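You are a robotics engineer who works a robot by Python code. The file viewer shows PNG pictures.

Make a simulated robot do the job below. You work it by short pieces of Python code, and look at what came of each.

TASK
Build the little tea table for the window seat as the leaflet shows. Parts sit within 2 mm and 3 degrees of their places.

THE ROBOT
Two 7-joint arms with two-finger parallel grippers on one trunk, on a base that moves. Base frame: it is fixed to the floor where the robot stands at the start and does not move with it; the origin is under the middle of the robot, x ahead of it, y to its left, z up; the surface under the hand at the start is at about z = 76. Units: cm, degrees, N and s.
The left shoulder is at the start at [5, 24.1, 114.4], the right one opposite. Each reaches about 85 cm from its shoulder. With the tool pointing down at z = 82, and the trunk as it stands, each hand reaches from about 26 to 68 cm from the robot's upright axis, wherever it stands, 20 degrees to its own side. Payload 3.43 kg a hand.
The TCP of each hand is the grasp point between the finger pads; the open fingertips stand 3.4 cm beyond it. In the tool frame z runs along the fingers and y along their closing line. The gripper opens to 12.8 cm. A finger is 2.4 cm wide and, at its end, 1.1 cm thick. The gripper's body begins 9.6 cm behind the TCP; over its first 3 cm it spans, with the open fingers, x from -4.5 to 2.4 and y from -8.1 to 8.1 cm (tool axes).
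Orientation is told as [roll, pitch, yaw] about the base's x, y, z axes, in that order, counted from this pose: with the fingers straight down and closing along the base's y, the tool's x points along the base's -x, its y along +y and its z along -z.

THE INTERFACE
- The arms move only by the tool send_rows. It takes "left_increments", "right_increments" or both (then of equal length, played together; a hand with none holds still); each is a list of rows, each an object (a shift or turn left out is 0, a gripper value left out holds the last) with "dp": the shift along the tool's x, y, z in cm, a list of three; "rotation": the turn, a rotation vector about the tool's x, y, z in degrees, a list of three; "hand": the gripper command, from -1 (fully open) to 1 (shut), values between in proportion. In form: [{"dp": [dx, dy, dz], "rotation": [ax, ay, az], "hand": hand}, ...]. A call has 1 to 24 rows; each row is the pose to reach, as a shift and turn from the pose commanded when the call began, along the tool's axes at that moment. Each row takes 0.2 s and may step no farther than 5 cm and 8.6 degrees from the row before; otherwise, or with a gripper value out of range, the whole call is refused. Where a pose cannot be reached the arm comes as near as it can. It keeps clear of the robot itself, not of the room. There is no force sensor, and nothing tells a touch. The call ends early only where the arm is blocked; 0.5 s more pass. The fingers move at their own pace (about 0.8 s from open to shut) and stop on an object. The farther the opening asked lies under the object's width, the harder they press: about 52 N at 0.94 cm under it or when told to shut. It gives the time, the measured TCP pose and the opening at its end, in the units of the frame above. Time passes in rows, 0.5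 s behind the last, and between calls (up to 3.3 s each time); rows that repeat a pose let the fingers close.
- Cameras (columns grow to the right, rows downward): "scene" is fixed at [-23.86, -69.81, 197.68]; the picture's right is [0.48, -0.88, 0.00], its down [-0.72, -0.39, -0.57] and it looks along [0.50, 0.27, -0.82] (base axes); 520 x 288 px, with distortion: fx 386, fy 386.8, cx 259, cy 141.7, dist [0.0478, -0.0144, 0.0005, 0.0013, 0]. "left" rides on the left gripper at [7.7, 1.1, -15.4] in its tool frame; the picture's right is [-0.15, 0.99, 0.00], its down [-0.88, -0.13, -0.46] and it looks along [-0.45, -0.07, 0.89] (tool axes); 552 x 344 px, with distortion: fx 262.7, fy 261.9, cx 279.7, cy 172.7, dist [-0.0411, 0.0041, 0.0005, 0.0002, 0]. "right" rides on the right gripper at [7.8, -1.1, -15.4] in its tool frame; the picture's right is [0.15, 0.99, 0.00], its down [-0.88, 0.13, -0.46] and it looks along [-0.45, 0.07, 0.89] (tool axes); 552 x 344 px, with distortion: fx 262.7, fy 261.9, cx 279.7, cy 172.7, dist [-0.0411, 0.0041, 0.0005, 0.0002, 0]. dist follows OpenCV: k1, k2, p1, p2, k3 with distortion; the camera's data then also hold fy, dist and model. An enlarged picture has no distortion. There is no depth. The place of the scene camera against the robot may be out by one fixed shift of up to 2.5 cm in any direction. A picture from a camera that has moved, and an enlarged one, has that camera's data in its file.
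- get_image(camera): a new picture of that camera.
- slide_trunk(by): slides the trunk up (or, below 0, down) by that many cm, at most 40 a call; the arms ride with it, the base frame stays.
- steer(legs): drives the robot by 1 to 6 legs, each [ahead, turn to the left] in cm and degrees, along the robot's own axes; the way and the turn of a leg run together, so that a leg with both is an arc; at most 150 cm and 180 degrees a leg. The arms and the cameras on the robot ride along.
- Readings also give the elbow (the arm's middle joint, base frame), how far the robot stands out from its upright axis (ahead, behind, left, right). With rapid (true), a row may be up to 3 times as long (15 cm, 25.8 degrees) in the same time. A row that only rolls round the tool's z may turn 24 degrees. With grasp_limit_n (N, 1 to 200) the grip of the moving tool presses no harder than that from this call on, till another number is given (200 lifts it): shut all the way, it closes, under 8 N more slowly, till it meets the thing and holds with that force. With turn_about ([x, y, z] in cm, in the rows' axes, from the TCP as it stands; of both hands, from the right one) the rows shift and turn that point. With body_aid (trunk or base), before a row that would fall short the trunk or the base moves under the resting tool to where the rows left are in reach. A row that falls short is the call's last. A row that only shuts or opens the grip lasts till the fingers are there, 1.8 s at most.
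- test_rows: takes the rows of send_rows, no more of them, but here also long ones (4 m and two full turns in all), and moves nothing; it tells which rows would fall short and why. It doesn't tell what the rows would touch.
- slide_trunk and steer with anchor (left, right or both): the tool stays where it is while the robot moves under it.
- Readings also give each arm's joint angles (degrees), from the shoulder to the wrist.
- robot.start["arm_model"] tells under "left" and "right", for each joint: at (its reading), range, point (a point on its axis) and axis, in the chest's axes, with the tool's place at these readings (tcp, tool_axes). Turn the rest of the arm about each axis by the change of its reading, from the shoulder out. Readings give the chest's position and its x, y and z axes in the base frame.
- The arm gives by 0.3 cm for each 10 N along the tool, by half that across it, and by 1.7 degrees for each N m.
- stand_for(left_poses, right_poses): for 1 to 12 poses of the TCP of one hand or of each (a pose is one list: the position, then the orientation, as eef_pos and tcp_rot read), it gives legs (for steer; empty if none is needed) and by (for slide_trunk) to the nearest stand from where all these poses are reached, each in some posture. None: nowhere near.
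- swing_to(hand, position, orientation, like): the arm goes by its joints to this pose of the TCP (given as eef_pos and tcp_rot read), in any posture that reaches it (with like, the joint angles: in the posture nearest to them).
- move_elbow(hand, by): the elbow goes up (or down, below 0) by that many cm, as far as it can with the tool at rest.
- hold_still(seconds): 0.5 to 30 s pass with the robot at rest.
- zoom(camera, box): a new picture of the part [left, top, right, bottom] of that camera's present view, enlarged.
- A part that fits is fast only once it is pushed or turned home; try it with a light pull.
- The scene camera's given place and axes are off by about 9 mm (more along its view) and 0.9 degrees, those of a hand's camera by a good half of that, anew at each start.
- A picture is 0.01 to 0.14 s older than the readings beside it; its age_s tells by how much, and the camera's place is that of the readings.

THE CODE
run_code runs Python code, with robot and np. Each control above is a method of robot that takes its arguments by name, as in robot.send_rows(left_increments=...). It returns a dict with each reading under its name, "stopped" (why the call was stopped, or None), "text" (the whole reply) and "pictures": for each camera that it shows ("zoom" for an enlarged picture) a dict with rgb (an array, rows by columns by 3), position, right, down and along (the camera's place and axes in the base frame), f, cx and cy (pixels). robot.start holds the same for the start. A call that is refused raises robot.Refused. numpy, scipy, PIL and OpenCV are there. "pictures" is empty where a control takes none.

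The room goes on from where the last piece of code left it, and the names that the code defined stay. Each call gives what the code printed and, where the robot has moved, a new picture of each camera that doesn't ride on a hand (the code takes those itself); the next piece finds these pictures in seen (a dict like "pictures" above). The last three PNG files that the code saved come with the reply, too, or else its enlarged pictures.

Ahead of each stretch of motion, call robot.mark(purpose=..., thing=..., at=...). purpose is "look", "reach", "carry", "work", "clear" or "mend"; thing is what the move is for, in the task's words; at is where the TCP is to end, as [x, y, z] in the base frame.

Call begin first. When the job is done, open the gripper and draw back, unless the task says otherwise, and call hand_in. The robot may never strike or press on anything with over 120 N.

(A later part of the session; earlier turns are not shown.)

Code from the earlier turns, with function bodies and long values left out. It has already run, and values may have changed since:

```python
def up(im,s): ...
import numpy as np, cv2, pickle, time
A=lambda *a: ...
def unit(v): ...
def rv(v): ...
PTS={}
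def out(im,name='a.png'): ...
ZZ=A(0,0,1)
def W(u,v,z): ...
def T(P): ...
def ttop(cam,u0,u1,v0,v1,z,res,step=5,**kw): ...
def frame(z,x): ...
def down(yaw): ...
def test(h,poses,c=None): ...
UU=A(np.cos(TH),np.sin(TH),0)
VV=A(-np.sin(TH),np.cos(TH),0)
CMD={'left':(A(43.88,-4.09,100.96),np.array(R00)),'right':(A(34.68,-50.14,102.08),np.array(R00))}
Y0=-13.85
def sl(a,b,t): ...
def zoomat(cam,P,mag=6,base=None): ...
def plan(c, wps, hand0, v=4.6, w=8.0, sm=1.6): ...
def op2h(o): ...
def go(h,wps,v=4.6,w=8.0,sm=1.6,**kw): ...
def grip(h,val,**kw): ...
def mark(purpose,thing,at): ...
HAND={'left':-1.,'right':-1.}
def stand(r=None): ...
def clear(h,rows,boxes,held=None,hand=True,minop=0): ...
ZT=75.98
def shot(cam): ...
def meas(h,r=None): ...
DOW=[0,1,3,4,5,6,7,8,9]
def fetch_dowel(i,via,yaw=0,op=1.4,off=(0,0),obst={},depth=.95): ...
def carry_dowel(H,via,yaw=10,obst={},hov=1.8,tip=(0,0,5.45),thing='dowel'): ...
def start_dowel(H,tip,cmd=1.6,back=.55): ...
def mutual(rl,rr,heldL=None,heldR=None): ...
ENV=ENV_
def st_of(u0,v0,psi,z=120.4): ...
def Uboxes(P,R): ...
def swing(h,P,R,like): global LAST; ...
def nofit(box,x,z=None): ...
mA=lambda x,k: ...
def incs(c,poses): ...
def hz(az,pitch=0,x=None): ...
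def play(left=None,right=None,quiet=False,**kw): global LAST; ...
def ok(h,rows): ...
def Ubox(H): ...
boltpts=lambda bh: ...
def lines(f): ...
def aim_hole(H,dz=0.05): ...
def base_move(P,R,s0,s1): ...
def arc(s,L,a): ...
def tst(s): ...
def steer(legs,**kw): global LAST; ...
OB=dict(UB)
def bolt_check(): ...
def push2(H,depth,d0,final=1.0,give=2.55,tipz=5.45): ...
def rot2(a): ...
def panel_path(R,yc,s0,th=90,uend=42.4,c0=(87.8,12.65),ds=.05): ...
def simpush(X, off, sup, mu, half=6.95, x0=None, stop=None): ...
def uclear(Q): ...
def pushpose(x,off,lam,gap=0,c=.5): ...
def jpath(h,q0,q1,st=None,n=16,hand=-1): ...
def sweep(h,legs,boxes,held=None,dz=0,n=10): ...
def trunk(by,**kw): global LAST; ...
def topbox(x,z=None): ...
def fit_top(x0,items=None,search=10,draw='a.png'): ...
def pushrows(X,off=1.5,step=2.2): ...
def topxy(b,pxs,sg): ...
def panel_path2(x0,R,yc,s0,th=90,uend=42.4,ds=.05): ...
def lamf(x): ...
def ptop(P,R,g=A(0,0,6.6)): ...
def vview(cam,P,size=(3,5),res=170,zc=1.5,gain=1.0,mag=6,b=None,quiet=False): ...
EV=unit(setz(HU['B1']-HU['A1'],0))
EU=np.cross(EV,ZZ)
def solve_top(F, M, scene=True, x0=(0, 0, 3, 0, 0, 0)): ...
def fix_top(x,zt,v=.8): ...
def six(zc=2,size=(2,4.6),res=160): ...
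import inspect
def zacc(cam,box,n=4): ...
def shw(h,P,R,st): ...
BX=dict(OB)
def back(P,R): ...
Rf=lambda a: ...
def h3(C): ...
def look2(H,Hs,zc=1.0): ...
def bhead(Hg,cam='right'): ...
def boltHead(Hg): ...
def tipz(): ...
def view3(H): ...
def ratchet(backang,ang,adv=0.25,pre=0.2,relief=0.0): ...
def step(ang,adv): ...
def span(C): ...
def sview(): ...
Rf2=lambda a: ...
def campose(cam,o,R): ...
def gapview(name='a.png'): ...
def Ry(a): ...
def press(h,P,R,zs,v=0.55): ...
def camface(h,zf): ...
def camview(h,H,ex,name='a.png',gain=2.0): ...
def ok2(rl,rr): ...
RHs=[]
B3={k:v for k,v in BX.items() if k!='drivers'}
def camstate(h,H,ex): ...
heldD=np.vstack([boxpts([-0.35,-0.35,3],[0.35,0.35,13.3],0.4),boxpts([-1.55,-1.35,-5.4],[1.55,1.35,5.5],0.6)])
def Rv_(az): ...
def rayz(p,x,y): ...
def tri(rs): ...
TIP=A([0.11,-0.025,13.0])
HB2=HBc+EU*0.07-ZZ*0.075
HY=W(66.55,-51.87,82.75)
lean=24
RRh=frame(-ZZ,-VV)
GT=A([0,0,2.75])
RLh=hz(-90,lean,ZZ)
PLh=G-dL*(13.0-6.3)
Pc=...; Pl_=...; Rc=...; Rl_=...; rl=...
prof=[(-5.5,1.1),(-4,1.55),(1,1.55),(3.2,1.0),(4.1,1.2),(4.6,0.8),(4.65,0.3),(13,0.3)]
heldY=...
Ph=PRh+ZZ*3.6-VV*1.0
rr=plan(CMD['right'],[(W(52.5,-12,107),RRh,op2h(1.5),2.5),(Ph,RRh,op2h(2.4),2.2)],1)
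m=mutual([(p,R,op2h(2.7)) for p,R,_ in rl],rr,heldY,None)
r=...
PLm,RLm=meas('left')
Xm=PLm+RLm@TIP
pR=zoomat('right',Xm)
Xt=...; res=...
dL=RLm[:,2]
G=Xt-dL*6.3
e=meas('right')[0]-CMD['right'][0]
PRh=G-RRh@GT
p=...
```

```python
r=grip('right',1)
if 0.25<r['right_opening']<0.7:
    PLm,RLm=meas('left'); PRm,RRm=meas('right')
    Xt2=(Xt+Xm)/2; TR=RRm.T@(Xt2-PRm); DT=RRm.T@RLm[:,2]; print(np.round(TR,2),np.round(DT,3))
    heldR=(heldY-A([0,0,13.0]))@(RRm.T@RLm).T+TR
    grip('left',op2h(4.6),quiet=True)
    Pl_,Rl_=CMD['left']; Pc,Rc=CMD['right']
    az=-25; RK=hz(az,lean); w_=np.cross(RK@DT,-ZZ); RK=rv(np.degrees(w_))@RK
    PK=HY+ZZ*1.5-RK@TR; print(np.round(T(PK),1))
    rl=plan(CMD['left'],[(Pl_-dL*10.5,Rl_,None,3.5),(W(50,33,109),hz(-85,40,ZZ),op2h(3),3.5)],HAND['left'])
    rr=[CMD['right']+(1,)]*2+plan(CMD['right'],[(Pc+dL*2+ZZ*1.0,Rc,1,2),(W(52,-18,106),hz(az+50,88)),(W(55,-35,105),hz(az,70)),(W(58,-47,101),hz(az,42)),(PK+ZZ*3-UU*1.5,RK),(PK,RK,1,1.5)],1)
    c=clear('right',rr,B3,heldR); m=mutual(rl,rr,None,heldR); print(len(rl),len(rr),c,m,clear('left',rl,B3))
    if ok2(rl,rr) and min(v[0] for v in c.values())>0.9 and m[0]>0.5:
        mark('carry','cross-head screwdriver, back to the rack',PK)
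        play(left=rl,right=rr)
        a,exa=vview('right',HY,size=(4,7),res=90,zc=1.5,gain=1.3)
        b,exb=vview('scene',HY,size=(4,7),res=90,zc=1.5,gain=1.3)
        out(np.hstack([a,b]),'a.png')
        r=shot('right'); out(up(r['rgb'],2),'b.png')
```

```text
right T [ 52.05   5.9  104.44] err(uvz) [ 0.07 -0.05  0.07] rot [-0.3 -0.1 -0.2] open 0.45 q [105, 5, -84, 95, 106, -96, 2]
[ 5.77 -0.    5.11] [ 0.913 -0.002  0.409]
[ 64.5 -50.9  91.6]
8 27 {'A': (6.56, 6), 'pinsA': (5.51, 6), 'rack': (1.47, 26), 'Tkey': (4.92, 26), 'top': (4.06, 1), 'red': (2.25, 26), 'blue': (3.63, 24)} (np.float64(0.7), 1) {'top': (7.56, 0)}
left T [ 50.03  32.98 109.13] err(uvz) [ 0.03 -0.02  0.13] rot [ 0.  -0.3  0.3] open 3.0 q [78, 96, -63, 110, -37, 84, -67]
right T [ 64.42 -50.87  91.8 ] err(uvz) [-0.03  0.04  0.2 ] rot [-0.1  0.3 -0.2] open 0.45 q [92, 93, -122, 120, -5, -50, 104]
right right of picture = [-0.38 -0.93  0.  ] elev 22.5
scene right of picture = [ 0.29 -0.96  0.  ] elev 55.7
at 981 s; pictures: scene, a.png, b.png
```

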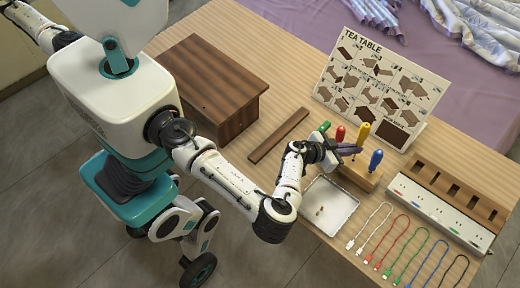

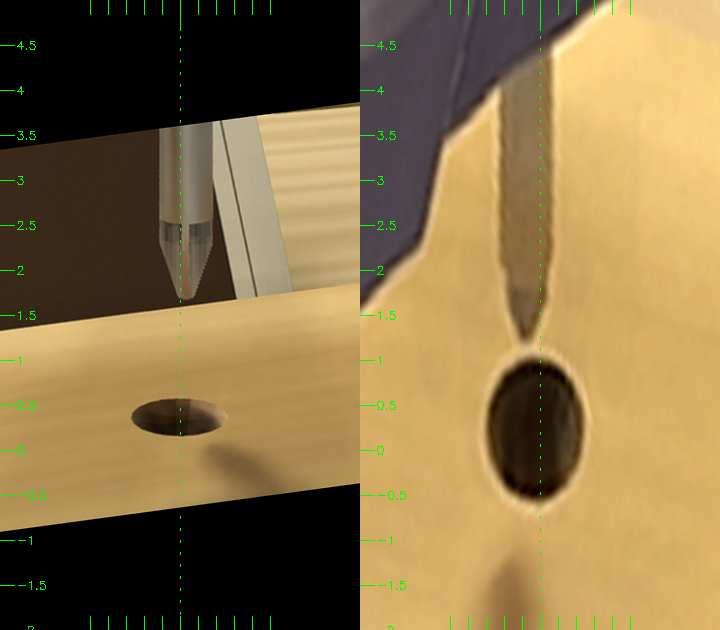

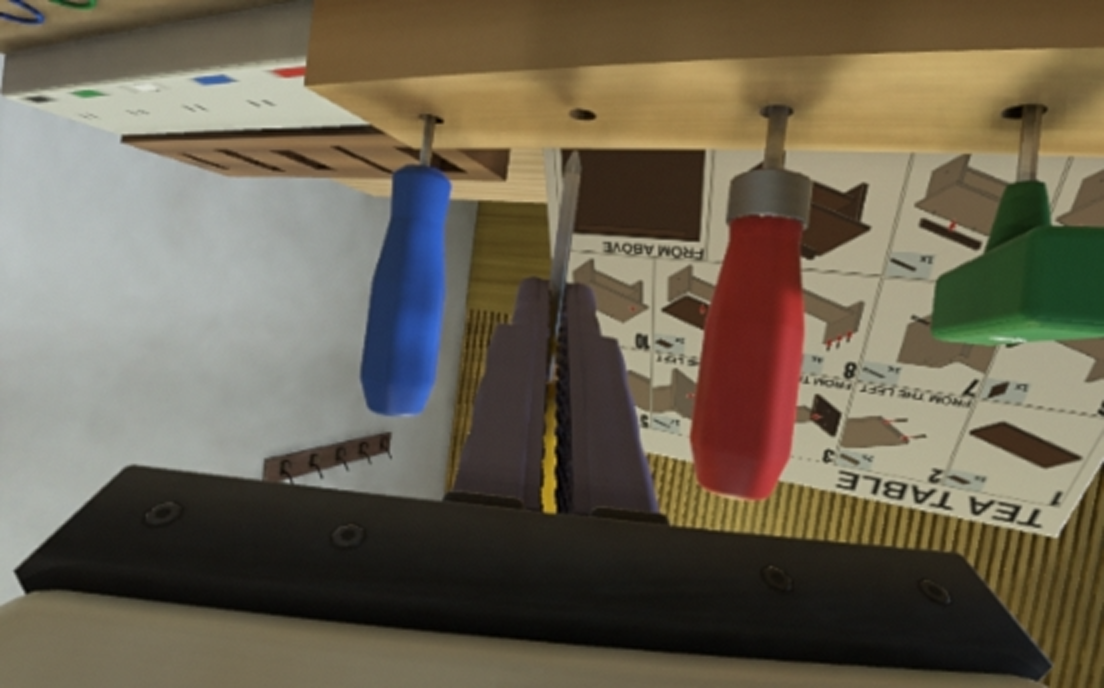

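```python
Pc,Rc=CMD['right']; P1_=Pc+UU*0.25
rr=plan(CMD['right'],[(P1_-ZZ*0.6,Rc,1,0.7),(P1_-ZZ*5.6,Rc,1,1.8),(P1_-ZZ*6.3,Rc,1,0.8)],1)
if ok('right',rr):
    mark('carry','cross-head screwdriver, back to the rack',rr[-1][0])
    play(right=rr)
    Pm,Rm=meas('right')
    if abs(Pm[2]-CMD['right'][0][2]-0.2)<0.3:
        grip('right',op2h(1.0),quiet=True)
        grip('right',op2h(3.6))
    r=shot('right'); out(up(r['rgb'],2),'b.png')
    p=zoomat('scene',W(66.6,-50,88),5); out(up(p['rgb'],2),'c.png')
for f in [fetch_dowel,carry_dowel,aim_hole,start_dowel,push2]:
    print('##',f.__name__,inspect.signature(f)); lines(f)
```

```text
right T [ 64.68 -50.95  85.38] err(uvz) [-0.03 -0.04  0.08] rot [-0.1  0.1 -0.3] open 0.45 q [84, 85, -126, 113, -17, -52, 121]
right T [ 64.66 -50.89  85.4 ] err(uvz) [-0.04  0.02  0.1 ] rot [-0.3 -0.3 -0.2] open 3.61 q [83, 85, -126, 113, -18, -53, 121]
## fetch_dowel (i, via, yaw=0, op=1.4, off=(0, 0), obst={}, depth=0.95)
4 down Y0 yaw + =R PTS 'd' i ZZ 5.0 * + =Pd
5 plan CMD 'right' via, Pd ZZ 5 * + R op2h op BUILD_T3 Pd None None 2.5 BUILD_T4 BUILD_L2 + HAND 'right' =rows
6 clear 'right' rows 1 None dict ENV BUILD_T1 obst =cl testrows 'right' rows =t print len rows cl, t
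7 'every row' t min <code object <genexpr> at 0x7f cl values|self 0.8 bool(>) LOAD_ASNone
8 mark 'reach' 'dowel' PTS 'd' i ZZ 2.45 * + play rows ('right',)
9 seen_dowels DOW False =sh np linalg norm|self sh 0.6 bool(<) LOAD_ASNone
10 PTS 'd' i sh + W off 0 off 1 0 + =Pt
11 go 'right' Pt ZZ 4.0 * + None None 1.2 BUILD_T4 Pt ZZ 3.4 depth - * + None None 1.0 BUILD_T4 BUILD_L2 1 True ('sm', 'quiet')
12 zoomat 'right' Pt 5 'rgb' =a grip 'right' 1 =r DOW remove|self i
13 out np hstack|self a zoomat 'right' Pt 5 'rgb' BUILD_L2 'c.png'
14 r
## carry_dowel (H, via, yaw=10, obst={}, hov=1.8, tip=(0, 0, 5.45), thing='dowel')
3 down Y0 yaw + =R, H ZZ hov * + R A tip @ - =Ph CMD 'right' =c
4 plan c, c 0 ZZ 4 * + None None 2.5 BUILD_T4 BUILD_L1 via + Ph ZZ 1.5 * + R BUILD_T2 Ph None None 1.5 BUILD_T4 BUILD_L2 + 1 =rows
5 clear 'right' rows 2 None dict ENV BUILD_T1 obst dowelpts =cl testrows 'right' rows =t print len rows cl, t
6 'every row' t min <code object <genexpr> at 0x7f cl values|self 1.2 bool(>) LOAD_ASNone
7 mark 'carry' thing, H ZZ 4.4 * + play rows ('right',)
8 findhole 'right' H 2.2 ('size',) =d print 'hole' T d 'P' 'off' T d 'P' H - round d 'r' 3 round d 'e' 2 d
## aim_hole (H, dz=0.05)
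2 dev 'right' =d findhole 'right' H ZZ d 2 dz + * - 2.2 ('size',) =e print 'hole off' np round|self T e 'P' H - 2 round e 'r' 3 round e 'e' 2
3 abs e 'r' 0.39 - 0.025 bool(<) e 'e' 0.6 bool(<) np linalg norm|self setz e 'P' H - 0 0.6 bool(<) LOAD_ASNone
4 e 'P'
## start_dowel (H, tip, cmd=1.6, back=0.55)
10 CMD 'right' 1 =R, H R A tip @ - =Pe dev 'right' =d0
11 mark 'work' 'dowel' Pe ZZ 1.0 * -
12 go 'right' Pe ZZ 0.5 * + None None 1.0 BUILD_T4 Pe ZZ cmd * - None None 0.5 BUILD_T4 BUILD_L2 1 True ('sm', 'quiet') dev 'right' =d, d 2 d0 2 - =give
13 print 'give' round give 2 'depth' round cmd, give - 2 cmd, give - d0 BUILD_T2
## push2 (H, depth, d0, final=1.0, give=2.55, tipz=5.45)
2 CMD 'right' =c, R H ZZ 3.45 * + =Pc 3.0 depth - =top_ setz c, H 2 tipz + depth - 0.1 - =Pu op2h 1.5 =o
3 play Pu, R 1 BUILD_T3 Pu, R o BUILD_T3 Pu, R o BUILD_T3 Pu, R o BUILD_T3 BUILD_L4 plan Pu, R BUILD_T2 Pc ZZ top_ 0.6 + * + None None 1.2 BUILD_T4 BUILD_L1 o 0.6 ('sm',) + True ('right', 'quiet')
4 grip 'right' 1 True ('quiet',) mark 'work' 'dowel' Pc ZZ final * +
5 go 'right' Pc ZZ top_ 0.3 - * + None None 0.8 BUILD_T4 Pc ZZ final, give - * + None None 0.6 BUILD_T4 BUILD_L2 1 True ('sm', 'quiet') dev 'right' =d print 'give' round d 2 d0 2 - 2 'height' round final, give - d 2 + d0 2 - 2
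at 985 s; pictures: scene, b.png, c.png
```

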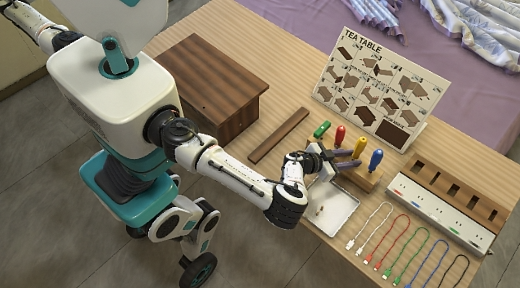

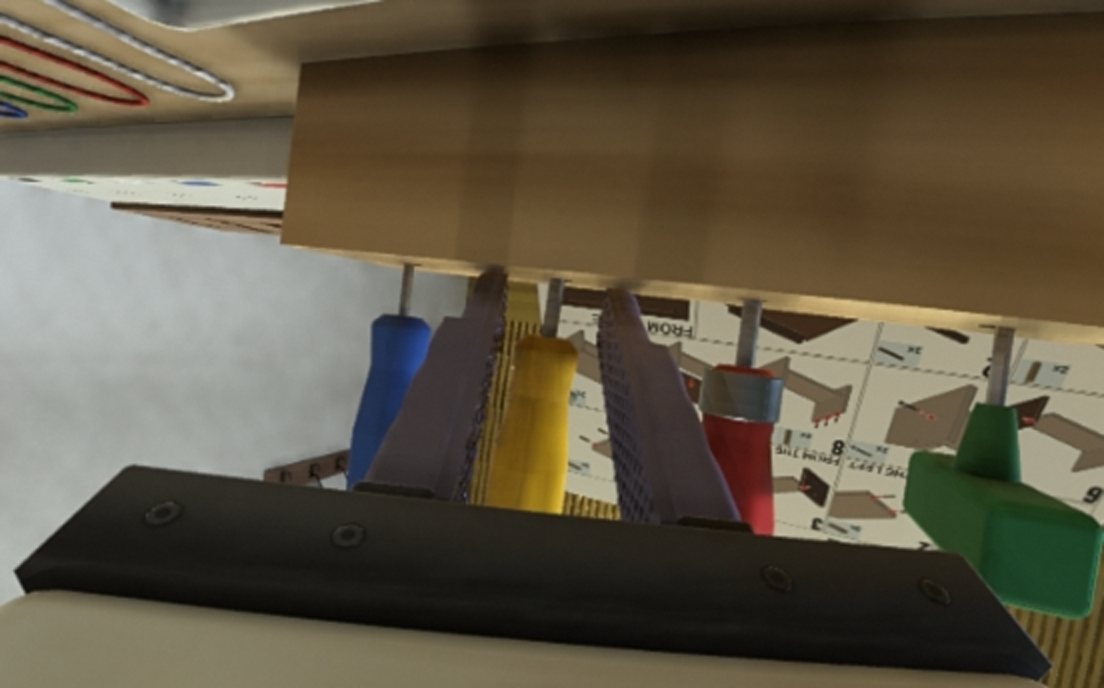

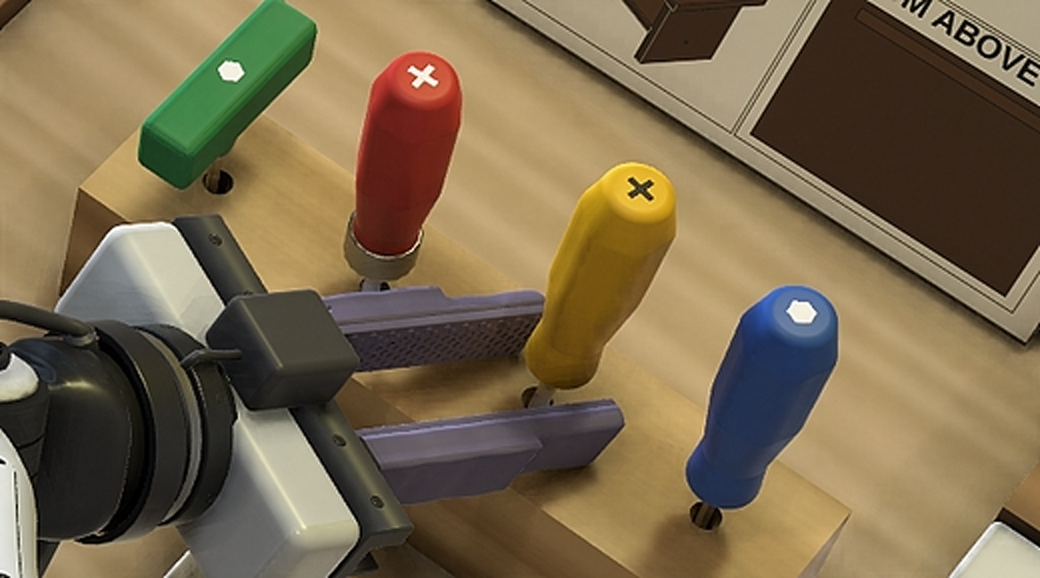

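```python
import inspect
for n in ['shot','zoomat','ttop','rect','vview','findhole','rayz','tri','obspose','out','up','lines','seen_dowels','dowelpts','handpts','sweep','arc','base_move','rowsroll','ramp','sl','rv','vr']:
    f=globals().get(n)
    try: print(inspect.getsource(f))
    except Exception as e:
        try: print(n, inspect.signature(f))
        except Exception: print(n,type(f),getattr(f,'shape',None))
print(BX.keys(),B3.keys(),ENV.keys(),OB.keys() if isinstance(OB,dict) else type(OB))
for k,v in BX.items(): print(k,v)
s=shot('scene'); out(up(s['rgb'],3),'a.png')
import os; print(sorted(os.listdir('.'))[:80])
```

```text
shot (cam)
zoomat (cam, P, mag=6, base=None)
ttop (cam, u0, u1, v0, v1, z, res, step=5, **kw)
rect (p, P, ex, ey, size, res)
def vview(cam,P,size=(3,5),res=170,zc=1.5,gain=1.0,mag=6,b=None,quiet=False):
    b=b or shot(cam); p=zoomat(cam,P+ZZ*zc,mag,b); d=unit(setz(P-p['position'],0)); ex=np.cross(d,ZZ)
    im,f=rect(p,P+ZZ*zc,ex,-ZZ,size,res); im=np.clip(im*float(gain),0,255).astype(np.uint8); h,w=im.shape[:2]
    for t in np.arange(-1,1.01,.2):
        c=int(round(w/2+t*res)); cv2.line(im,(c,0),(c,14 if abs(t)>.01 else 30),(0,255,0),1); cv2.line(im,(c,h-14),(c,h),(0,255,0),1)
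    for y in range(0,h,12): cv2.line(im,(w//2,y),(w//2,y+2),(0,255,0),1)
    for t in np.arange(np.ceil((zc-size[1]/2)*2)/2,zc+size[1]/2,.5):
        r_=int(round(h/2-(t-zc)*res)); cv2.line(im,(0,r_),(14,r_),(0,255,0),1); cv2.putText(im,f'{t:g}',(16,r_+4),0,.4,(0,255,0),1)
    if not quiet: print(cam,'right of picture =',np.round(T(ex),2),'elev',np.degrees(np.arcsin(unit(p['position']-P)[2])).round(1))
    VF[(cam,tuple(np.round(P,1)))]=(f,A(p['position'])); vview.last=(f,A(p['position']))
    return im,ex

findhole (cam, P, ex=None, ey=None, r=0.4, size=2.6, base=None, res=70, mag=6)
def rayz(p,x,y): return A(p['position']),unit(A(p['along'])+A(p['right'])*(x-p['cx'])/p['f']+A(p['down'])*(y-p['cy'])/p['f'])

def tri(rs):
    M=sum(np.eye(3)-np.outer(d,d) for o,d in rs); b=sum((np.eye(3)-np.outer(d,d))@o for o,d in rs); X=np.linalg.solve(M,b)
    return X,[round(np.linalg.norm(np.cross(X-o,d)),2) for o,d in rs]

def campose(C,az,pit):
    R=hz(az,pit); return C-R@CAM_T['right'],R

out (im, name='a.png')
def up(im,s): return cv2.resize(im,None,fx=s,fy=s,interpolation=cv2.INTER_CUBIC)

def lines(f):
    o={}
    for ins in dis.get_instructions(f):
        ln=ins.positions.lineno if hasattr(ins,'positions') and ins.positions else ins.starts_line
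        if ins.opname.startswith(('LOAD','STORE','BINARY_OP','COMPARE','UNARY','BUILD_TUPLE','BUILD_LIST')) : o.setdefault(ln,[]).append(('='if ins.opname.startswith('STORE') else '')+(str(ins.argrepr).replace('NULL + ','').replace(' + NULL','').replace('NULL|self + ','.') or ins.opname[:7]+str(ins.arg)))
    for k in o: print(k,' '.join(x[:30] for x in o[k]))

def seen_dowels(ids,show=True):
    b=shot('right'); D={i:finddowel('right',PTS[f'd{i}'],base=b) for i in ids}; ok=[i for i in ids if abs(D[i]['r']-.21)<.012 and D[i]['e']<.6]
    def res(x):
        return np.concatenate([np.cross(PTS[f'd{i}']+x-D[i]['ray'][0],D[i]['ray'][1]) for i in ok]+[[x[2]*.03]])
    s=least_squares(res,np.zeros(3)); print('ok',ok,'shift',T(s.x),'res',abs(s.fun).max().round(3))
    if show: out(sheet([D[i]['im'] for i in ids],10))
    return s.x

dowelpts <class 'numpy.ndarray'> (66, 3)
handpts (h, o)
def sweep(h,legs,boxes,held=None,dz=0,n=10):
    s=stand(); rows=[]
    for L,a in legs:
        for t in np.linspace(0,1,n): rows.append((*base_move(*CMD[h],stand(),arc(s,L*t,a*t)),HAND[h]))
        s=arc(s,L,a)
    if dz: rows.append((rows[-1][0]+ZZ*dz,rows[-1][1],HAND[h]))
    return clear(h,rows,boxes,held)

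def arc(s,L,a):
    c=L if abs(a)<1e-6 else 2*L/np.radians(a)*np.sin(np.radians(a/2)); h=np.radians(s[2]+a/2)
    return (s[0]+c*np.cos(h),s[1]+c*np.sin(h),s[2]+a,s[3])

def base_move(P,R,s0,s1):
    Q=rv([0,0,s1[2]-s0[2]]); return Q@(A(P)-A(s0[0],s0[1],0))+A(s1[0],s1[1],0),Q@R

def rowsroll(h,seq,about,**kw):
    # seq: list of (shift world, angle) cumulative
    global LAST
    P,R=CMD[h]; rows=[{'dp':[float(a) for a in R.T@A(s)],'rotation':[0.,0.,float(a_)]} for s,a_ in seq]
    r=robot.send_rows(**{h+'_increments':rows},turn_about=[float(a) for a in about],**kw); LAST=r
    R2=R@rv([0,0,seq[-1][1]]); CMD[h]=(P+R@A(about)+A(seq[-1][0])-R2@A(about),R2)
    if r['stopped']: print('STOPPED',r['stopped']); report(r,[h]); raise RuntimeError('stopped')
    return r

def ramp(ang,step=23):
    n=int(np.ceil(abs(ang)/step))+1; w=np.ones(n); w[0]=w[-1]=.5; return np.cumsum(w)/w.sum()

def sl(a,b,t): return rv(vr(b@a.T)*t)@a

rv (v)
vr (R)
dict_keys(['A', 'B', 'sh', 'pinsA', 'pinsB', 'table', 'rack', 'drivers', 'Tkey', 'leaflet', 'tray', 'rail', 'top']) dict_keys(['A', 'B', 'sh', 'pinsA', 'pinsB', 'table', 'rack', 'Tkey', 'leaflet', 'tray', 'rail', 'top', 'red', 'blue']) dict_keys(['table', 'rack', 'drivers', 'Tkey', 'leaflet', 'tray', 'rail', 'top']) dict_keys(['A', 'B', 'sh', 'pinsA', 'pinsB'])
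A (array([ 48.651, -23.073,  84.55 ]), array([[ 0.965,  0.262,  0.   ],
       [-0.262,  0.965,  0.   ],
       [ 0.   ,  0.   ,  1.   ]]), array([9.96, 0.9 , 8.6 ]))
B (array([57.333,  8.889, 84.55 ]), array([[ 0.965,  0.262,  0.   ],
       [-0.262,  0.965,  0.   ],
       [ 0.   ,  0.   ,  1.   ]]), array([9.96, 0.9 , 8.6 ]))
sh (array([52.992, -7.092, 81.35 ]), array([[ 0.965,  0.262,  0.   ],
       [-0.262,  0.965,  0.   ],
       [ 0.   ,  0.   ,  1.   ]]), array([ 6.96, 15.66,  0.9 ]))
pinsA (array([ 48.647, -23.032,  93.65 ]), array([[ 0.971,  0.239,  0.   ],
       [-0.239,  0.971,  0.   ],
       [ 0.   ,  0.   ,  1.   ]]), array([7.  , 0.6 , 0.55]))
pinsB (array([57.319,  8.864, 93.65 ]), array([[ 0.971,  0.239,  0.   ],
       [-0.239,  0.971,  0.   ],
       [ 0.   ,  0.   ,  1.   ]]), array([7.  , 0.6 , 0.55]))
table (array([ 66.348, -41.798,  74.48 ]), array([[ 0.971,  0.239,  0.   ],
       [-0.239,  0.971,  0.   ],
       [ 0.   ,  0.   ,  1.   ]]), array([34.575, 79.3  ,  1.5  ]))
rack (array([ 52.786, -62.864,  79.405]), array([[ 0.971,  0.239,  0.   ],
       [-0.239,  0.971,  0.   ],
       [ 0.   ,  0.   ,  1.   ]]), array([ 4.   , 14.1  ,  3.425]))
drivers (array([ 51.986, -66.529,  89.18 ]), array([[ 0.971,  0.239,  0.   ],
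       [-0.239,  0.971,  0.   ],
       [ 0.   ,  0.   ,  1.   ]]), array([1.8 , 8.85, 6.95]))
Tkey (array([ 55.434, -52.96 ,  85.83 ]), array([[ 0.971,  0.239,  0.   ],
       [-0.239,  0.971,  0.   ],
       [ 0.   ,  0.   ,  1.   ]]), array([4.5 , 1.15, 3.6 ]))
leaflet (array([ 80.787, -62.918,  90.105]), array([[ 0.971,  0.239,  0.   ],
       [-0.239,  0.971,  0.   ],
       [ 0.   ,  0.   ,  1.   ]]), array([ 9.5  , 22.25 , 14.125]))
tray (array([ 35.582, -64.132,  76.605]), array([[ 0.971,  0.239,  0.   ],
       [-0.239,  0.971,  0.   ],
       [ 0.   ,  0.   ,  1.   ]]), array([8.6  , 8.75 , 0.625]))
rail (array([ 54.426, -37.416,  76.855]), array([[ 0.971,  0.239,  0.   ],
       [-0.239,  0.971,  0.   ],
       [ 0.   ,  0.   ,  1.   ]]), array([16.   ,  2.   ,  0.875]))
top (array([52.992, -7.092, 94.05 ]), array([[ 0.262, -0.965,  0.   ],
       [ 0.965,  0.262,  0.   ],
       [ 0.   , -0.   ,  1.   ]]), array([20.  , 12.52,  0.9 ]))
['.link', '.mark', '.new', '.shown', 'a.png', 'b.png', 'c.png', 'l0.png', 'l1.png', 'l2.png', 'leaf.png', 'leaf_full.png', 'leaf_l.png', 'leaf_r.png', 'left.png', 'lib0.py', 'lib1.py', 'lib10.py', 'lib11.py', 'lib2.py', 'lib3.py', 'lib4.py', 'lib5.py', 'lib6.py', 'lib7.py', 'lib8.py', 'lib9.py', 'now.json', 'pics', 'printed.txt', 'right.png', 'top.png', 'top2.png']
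at 985 s; pictures: a.png
```

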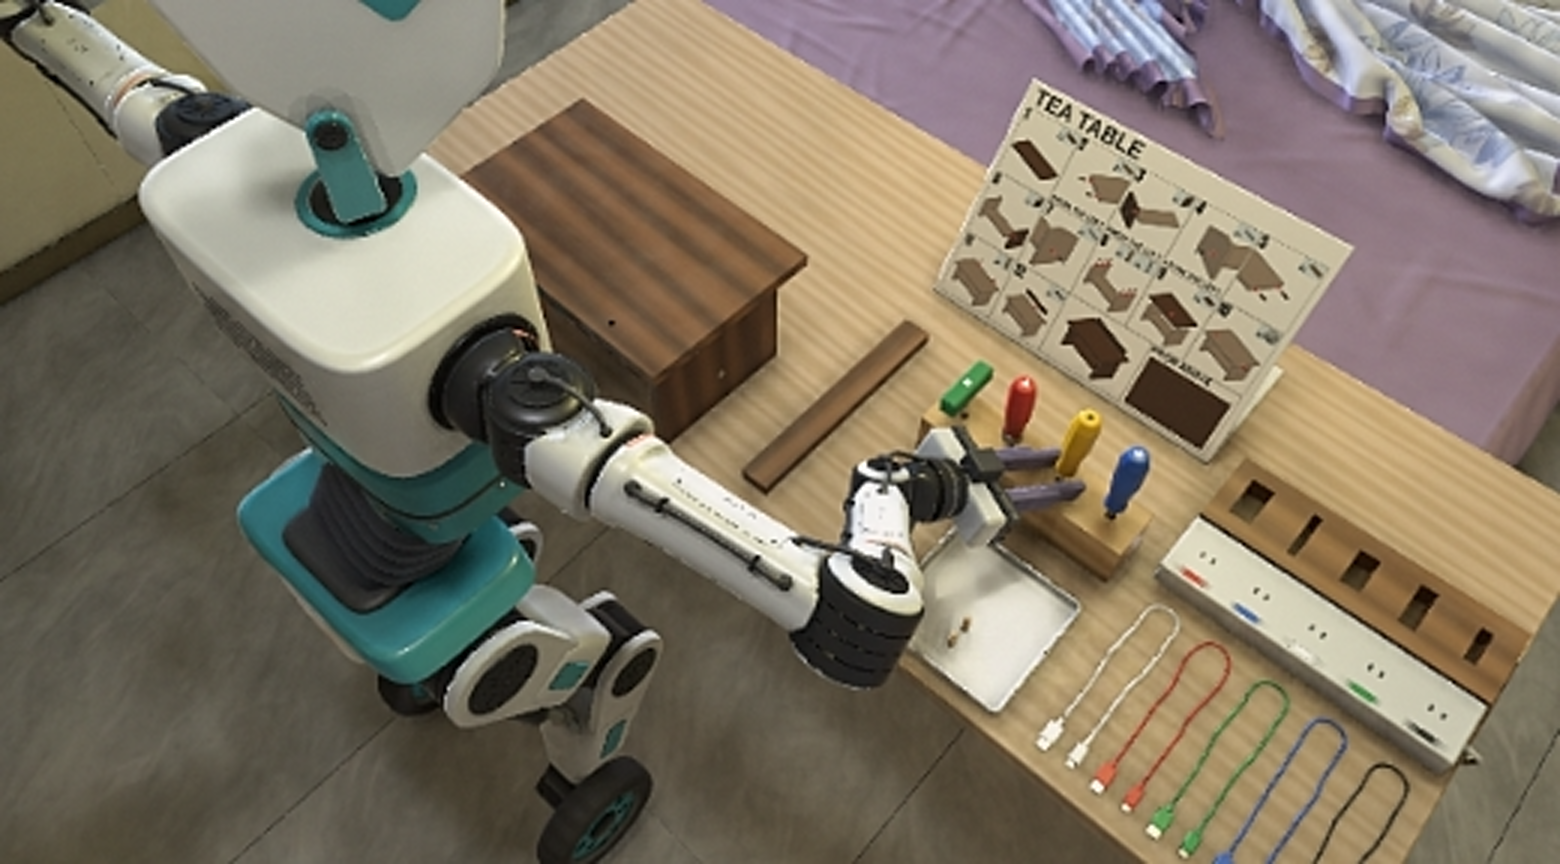

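```python
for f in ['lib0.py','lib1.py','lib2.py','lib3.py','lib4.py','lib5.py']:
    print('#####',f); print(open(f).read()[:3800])
z=robot.zoom(camera='scene',box=[312,78,388,130])['pictures']['zoom']
out(up(z['rgb'],3),'a.png')
z=robot.zoom(camera='scene',box=[345,95,420,152])['pictures']['zoom']
out(up(z['rgb'],3),'b.png')
```

```text
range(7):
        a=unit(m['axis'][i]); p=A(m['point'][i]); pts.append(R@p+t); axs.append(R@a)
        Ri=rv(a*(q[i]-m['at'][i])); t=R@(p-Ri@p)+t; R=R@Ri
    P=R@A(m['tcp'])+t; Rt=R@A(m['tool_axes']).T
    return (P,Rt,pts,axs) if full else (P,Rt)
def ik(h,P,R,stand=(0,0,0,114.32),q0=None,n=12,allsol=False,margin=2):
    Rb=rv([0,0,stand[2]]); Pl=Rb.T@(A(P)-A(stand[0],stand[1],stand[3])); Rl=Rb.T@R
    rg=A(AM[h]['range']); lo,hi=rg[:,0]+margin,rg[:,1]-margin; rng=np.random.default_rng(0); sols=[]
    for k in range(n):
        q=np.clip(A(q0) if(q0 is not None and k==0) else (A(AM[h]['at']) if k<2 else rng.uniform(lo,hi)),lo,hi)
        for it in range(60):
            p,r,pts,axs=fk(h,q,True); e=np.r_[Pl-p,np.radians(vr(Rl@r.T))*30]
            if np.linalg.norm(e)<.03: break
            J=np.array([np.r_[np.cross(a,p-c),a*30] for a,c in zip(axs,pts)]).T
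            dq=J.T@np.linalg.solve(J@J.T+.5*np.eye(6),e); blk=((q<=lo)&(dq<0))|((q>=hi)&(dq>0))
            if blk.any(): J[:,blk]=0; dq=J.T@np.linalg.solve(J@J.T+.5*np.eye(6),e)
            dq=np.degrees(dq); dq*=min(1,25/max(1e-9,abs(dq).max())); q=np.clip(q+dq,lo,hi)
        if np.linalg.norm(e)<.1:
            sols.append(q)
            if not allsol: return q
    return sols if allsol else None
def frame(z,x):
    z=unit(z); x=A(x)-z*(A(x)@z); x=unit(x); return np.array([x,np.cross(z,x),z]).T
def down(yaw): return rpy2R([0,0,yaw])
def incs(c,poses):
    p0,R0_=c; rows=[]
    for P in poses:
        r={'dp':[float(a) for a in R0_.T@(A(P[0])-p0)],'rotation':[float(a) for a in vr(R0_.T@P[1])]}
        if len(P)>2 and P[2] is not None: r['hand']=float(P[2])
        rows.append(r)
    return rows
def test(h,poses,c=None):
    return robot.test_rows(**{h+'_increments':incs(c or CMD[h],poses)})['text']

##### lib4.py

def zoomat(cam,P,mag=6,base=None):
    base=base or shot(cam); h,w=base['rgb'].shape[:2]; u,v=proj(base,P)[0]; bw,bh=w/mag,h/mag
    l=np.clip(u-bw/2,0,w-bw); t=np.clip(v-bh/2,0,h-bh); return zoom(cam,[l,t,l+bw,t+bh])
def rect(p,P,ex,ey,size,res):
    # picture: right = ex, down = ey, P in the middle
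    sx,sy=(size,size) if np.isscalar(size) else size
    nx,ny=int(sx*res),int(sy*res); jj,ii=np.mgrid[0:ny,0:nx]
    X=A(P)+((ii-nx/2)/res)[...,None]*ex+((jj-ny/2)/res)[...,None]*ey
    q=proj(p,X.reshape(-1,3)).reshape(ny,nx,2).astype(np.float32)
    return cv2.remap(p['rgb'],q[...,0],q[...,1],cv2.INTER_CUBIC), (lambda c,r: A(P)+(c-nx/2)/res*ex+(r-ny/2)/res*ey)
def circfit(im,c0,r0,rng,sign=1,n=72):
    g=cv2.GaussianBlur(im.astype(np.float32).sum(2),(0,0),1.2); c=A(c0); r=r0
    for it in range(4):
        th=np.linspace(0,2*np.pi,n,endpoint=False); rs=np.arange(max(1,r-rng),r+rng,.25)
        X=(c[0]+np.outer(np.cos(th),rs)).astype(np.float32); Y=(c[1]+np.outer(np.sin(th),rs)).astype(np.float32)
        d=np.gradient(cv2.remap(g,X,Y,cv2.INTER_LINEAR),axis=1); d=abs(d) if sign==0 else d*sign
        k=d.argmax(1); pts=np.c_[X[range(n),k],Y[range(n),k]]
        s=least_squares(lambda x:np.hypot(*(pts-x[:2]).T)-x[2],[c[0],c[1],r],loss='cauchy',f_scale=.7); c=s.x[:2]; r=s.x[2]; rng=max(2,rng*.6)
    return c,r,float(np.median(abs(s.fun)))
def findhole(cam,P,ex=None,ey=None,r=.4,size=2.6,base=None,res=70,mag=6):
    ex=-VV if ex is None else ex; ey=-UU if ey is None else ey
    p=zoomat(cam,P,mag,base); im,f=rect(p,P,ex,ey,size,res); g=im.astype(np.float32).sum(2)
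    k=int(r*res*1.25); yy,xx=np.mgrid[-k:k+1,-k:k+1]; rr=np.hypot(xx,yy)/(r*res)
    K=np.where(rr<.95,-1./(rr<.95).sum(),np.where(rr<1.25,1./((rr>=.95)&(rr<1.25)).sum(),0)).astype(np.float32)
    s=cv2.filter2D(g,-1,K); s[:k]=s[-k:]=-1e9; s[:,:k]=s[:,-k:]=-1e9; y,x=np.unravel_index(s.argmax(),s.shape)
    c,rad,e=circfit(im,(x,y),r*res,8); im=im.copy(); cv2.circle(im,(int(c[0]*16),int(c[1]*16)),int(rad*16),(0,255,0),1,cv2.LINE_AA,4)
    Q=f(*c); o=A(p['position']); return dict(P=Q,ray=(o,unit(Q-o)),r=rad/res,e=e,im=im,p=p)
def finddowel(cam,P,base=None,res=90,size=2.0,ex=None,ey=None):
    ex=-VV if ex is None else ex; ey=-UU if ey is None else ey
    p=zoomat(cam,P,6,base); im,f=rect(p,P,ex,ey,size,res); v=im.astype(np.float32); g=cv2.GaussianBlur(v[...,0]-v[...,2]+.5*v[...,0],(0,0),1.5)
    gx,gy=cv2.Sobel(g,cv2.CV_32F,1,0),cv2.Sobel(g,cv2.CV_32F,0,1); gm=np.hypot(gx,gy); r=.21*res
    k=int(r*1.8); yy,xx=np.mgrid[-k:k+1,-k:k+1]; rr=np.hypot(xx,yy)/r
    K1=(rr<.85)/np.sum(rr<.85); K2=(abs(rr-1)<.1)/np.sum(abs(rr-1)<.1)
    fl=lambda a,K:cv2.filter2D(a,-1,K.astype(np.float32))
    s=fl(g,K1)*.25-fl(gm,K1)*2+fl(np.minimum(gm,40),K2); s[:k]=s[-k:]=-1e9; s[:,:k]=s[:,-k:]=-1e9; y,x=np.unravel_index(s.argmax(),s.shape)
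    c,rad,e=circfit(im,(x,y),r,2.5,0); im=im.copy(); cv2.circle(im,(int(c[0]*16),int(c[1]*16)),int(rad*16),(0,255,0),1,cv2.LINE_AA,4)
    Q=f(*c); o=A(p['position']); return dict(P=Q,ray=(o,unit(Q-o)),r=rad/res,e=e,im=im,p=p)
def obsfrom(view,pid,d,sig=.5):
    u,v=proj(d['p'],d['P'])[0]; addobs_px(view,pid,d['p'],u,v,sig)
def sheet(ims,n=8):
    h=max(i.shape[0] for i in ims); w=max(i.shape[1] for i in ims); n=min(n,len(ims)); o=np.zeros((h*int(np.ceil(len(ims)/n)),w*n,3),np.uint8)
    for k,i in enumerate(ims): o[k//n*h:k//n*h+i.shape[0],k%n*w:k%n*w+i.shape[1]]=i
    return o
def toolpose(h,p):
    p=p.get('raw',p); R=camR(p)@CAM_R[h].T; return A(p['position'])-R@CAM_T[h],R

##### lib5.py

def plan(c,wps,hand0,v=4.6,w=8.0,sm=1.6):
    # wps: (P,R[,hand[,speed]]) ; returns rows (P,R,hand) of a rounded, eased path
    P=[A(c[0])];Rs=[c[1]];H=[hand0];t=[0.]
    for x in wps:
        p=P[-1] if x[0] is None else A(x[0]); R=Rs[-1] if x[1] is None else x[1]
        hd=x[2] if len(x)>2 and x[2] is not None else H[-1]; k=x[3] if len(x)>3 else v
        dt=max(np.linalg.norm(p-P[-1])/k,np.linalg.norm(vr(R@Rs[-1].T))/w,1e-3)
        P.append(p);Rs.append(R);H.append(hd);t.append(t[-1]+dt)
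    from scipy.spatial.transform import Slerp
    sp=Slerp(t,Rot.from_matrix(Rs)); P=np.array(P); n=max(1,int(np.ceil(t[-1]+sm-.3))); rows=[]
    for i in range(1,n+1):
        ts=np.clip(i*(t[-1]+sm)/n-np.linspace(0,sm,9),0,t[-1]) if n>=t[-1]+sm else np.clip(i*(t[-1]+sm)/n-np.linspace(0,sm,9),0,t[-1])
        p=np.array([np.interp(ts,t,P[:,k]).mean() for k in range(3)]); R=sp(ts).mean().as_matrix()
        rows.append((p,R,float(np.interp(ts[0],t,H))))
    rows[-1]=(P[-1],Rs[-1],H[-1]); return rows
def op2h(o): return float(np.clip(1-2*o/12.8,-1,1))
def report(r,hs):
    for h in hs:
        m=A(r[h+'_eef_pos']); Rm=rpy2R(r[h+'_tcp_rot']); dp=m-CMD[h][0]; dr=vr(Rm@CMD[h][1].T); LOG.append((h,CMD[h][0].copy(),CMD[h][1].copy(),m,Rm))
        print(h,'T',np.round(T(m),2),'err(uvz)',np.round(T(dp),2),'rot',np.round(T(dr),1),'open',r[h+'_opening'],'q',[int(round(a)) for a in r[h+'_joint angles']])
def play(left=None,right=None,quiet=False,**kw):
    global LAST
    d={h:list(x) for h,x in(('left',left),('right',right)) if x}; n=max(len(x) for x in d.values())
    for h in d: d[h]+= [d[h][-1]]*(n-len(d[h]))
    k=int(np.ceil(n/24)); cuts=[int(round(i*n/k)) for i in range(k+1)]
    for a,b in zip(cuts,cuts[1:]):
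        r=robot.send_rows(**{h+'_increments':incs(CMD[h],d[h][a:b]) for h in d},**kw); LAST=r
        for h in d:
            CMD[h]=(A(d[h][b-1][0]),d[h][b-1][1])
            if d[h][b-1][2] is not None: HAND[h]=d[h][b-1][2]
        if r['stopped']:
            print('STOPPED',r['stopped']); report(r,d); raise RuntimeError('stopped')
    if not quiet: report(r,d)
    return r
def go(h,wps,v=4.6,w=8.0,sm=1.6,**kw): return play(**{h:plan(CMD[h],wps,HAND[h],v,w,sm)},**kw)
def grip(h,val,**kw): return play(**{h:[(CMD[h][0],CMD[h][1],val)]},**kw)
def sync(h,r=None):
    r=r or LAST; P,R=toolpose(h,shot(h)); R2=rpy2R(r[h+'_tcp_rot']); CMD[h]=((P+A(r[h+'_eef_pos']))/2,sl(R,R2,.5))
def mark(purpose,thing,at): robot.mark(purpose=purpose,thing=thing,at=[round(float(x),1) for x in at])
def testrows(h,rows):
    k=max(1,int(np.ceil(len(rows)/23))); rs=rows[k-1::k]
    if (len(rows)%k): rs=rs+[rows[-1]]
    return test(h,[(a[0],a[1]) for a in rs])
at 985 s; pictures: a.png, b.png
```

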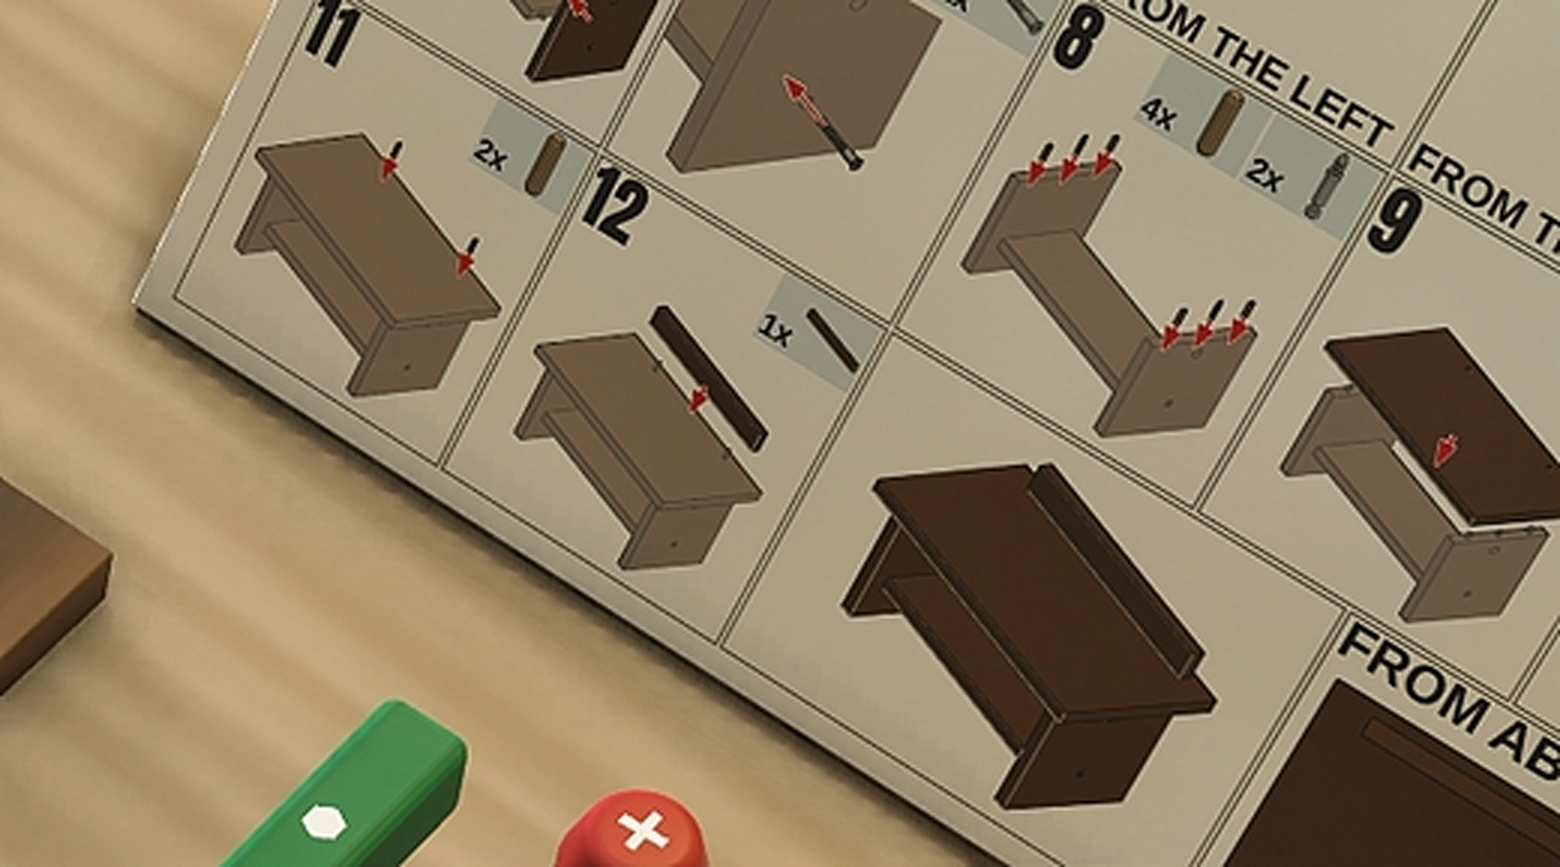

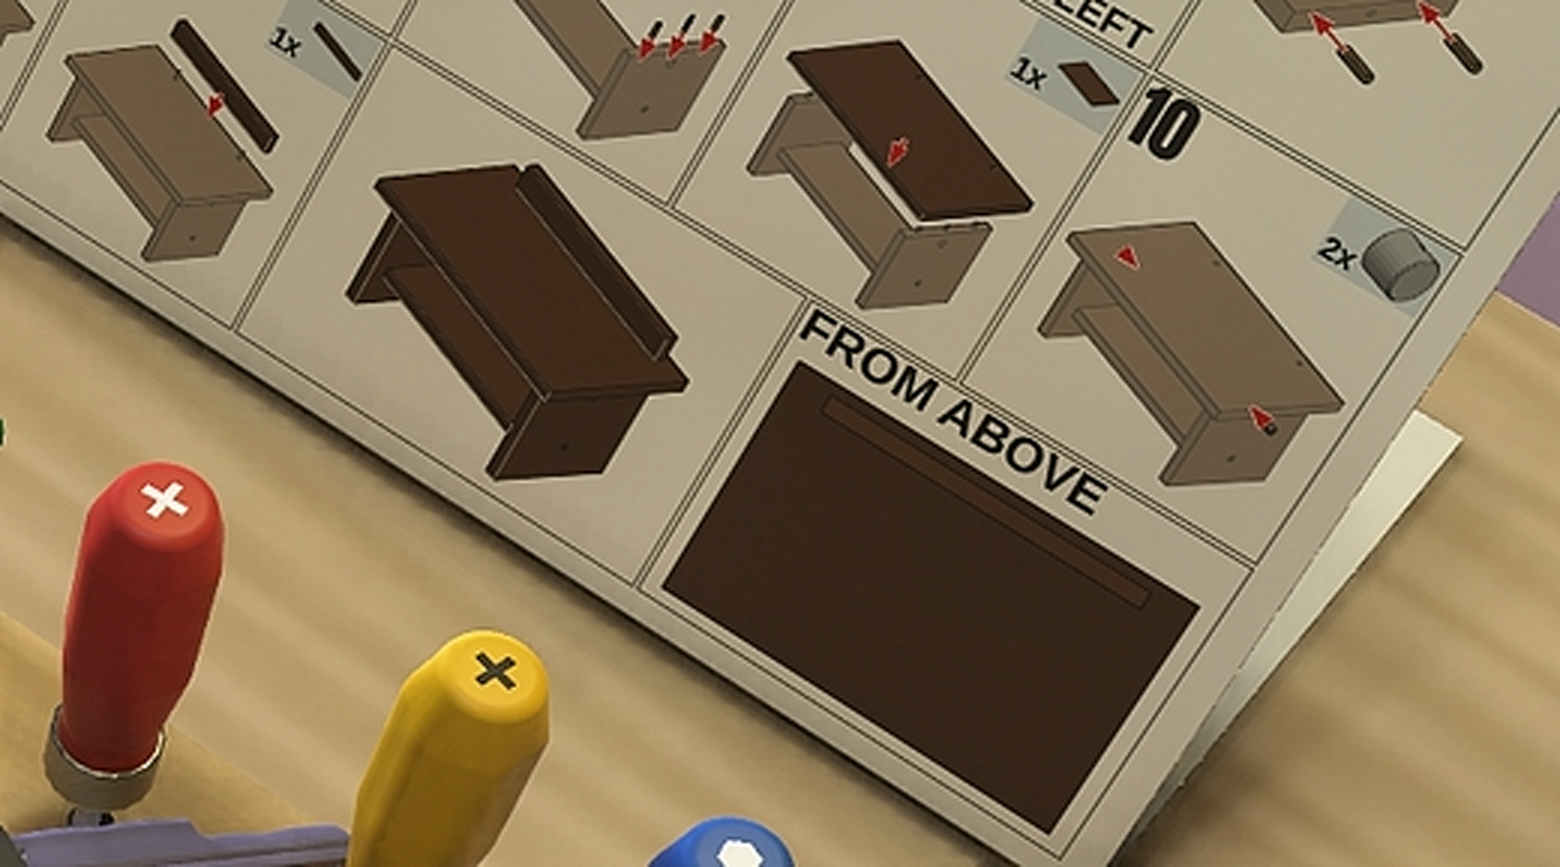

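```python
ENV['top']=BX['top']
print('EU',T(EU),'EV',T(EV),[T(x) for x in RHs],[T(PTS[f'd{i}']) for i in DOW],ZT)
def emul(poses,st):
    s=stand(); o=[]
    for x in poses:
        P,R=base_move(x[0],x[1],st,s); o.append((P+ZZ*(s[3]-st[3]),R))
    return o
c0=CMD['right']; bo=[(c0[0]-c0[1][:,2]*7,c0[1]),(W(57,-48,99),hz(-15,55))]
def Rpick(th): return hz(0,90-th,-UU) if th else down(Y0)
def Rplace(az):
    z=np.cos(np.radians(az-1.35))*UU+np.sin(np.radians(az-1.35))*VV; return frame(z,np.cross(-ZZ,z))
RC=W(61.8,-23.35,ZT+.9); RM=(RHs[0]+RHs[1])/2
for u0,z in((15.9,116.2),(5,116.2),(0,116.2),(5,123),(0,123)):
    st=st_of(u0,1.2,0,z); print('==',u0,z)
    for yaw in (0,30):
        D=down(Y0+yaw); tr=[(W(47,-53.7,95),down(Y0)),(W(47,-53.7,80),down(Y0)),(W(46,-45,100),down(Y0))]
        p=tr+[(RHs[0]+ZZ*10,D),(RHs[0]+ZZ*3,D),(RHs[0]+ZZ*10,D),(RHs[1]+ZZ*10,D),(RHs[1]+ZZ*3,D)]
        print(' dowels',yaw,test('right',bo+emul(p,st))[:230])
    for th in (0,20,35):
        Rp=Rpick(th); Rq=Rplace(th); Pp=RC-Rp[:,2]*2.3; Pq=RM+ZZ*4.2-Rq[:,2]*2.3
        p=[(Pp+ZZ*20,Rp),(Pp,Rp),(Pp+ZZ*22-UU*5,Rp),((Pp+Pq)/2+ZZ*20,sl(Rp,Rq,.5)),(Pq+ZZ*5,Rq),(Pq-ZZ*1.2,Rq),(Pq-ZZ*1-Rq[:,2]*5,Rq)]
        print(' rail',th,test('right',bo+emul(p,st))[:230])
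```

```text
EU [ 1.    -0.024  0.   ] EV [0.024 1.    0.   ] [array([42.383, -4.916, 94.95 ]), array([43.022, 17.066, 94.95 ])] [array([ 47.609, -53.724,  79.041]), array([ 45.178, -53.716,  79.04 ])] 75.98
== 15.9 116.2
 dowels 0 every row is in reach
 dowels 30 every row is in reach
 rail 0 right hand would fall short: row 7, 8, 9 (row 7: the arm would meet the robot's body; short by 17.8 cm and 59.0 degrees; no clear posture reaches the last pose from here; it does with the base 30.0 cm ahead and 0.0 to the left; wi
 rail 20 right hand would fall short: row 6, 7, 8, 9 (row 6: joint 4 at its end (1 is at the shoulder); short by 11.2 cm and 39.0 degrees; no clear posture reaches the last pose from here; it does with the base -20.0 cm ahead and 0.0 to th
 rail 35 right hand would fall short: row 5, 6, 7, 8, 9 (row 5: joint 4 at its end (1 is at the shoulder); short by 6.4 cm and 0.0 degrees; no clear posture reaches the last pose from here; it does with the base -20.0 cm ahead and 0.0 to t
== 5 116.2
 dowels 0 every row is in reach
 dowels 30 every row is in reach
 rail 0 right hand would fall short: row 7, 8, 9 (row 7: the arm would meet the robot's body; short by 9.5 cm and 31.0 degrees; no clear posture reaches the last pose from here; it does with the base -20.0 cm ahead and 0.0 to the left; wi
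 rail 20 right hand would fall short: row 7, 8, 9 (row 7: the arm would meet the robot's body; short by 10.0 cm and 34.0 degrees; no clear posture reaches the last pose from here; it does with the base -10.0 cm ahead and 0.0 to the left; w
 rail 35 right hand would fall short: row 6, 7, 8, 9 (row 6: joint 4 at its end (1 is at the shoulder); short by 2.1 cm and 8.0 degrees; no clear posture reaches the last pose from here; it does with the base -10.0 cm ahead and 0.0 to the 
== 0 116.2
 dowels 0 right hand would fall short: row 9, 10 (row 9: the arm would meet the robot's body; short by 1.3 cm and 0.0 degrees; the last pose is in reach with the trunk moved by 5.0 cm; with body_aid the robot looks for a place from which th
 dowels 30 right hand would fall short: row 9, 10 (row 9: the arm would meet the robot's body; short by 1.3 cm and 0.0 degrees; the last pose is in reach with the trunk moved by 5.0 cm; with body_aid the robot looks for a place from which th
 rail 0 right hand would fall short: row 7, 8, 9 (row 7: the arm would meet the robot's body; short by 4.6 cm and 15.0 degrees; no clear posture reaches the last pose from here; it does with the base -10.0 cm ahead and 0.0 to the left; it
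 rail 20 right hand would fall short: row 9 (row 9: the arm would meet the robot's body; short by 4.0 cm and 0.0 degrees; no clear posture reaches the last pose from here; it does with the base -10.0 cm ahead and 0.0 to the left; it does w
 rail 35 right hand would fall short: row 9 (row 9: the arm would meet the robot's body; short by 0.3 cm and 0.0 degrees; no clear posture reaches the last pose from here; it does with the base -10.0 cm ahead and 0.0 to the left; it does w
== 5 123
 dowels 0 every row is in reach
 dowels 30 every row is in reach
 rail 0 right hand would fall short: row 7, 8, 9 (row 7: the arm would meet the robot's body; short by 9.2 cm and 31.0 degrees; no clear posture reaches the last pose from here; it does with the base -20.0 cm ahead and 0.0 to the left; wi
 rail 20 right hand would fall short: row 7, 8, 9 (row 7: the arm would meet the robot's body; short by 8.5 cm and 28.0 degrees; no clear posture reaches the last pose from here; it does with the base -10.0 cm ahead and 0.0 to the left; it
 rail 35 right hand would fall short: row 7, 8, 9 (row 7: joint 4 at its end (1 is at the shoulder); short by 17.8 cm and 61.0 degrees; no clear posture reaches the last pose from here; it does with the base -10.0 cm ahead and 0.0 to the l
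== 0 123
 dowels 0 right hand would fall short: row 9, 10 (row 9: the arm would meet the robot's body; short by 0.4 cm and 0.0 degrees; another posture of the arm reaches the last pose; with body_aid the robot looks for a place from which the rows a
 dowels 30 right hand would fall short: row 9, 10 (row 9: the arm would meet the robot's body; short by 0.4 cm and 0.0 degrees; another posture of the arm reaches the last pose; with body_aid the robot looks for a place from which the rows a
 rail 0 right hand would fall short: row 7, 8, 9 (row 7: the arm would meet the robot's body; short by 5.9 cm and 20.0 degrees; no clear posture reaches the last pose from here; it does with the base -10.0 cm ahead and 0.0 to the left; it
 rail 20 right hand would fall short: row 9 (row 9: the arm would meet the robot's body; short by 4.0 cm and 0.0 degrees; no clear posture reaches the last pose from here; it does with the base -10.0 cm ahead and 0.0 to the left; it does w
 rail 35 every row is in reach
at 985 s; pictures: scene
```

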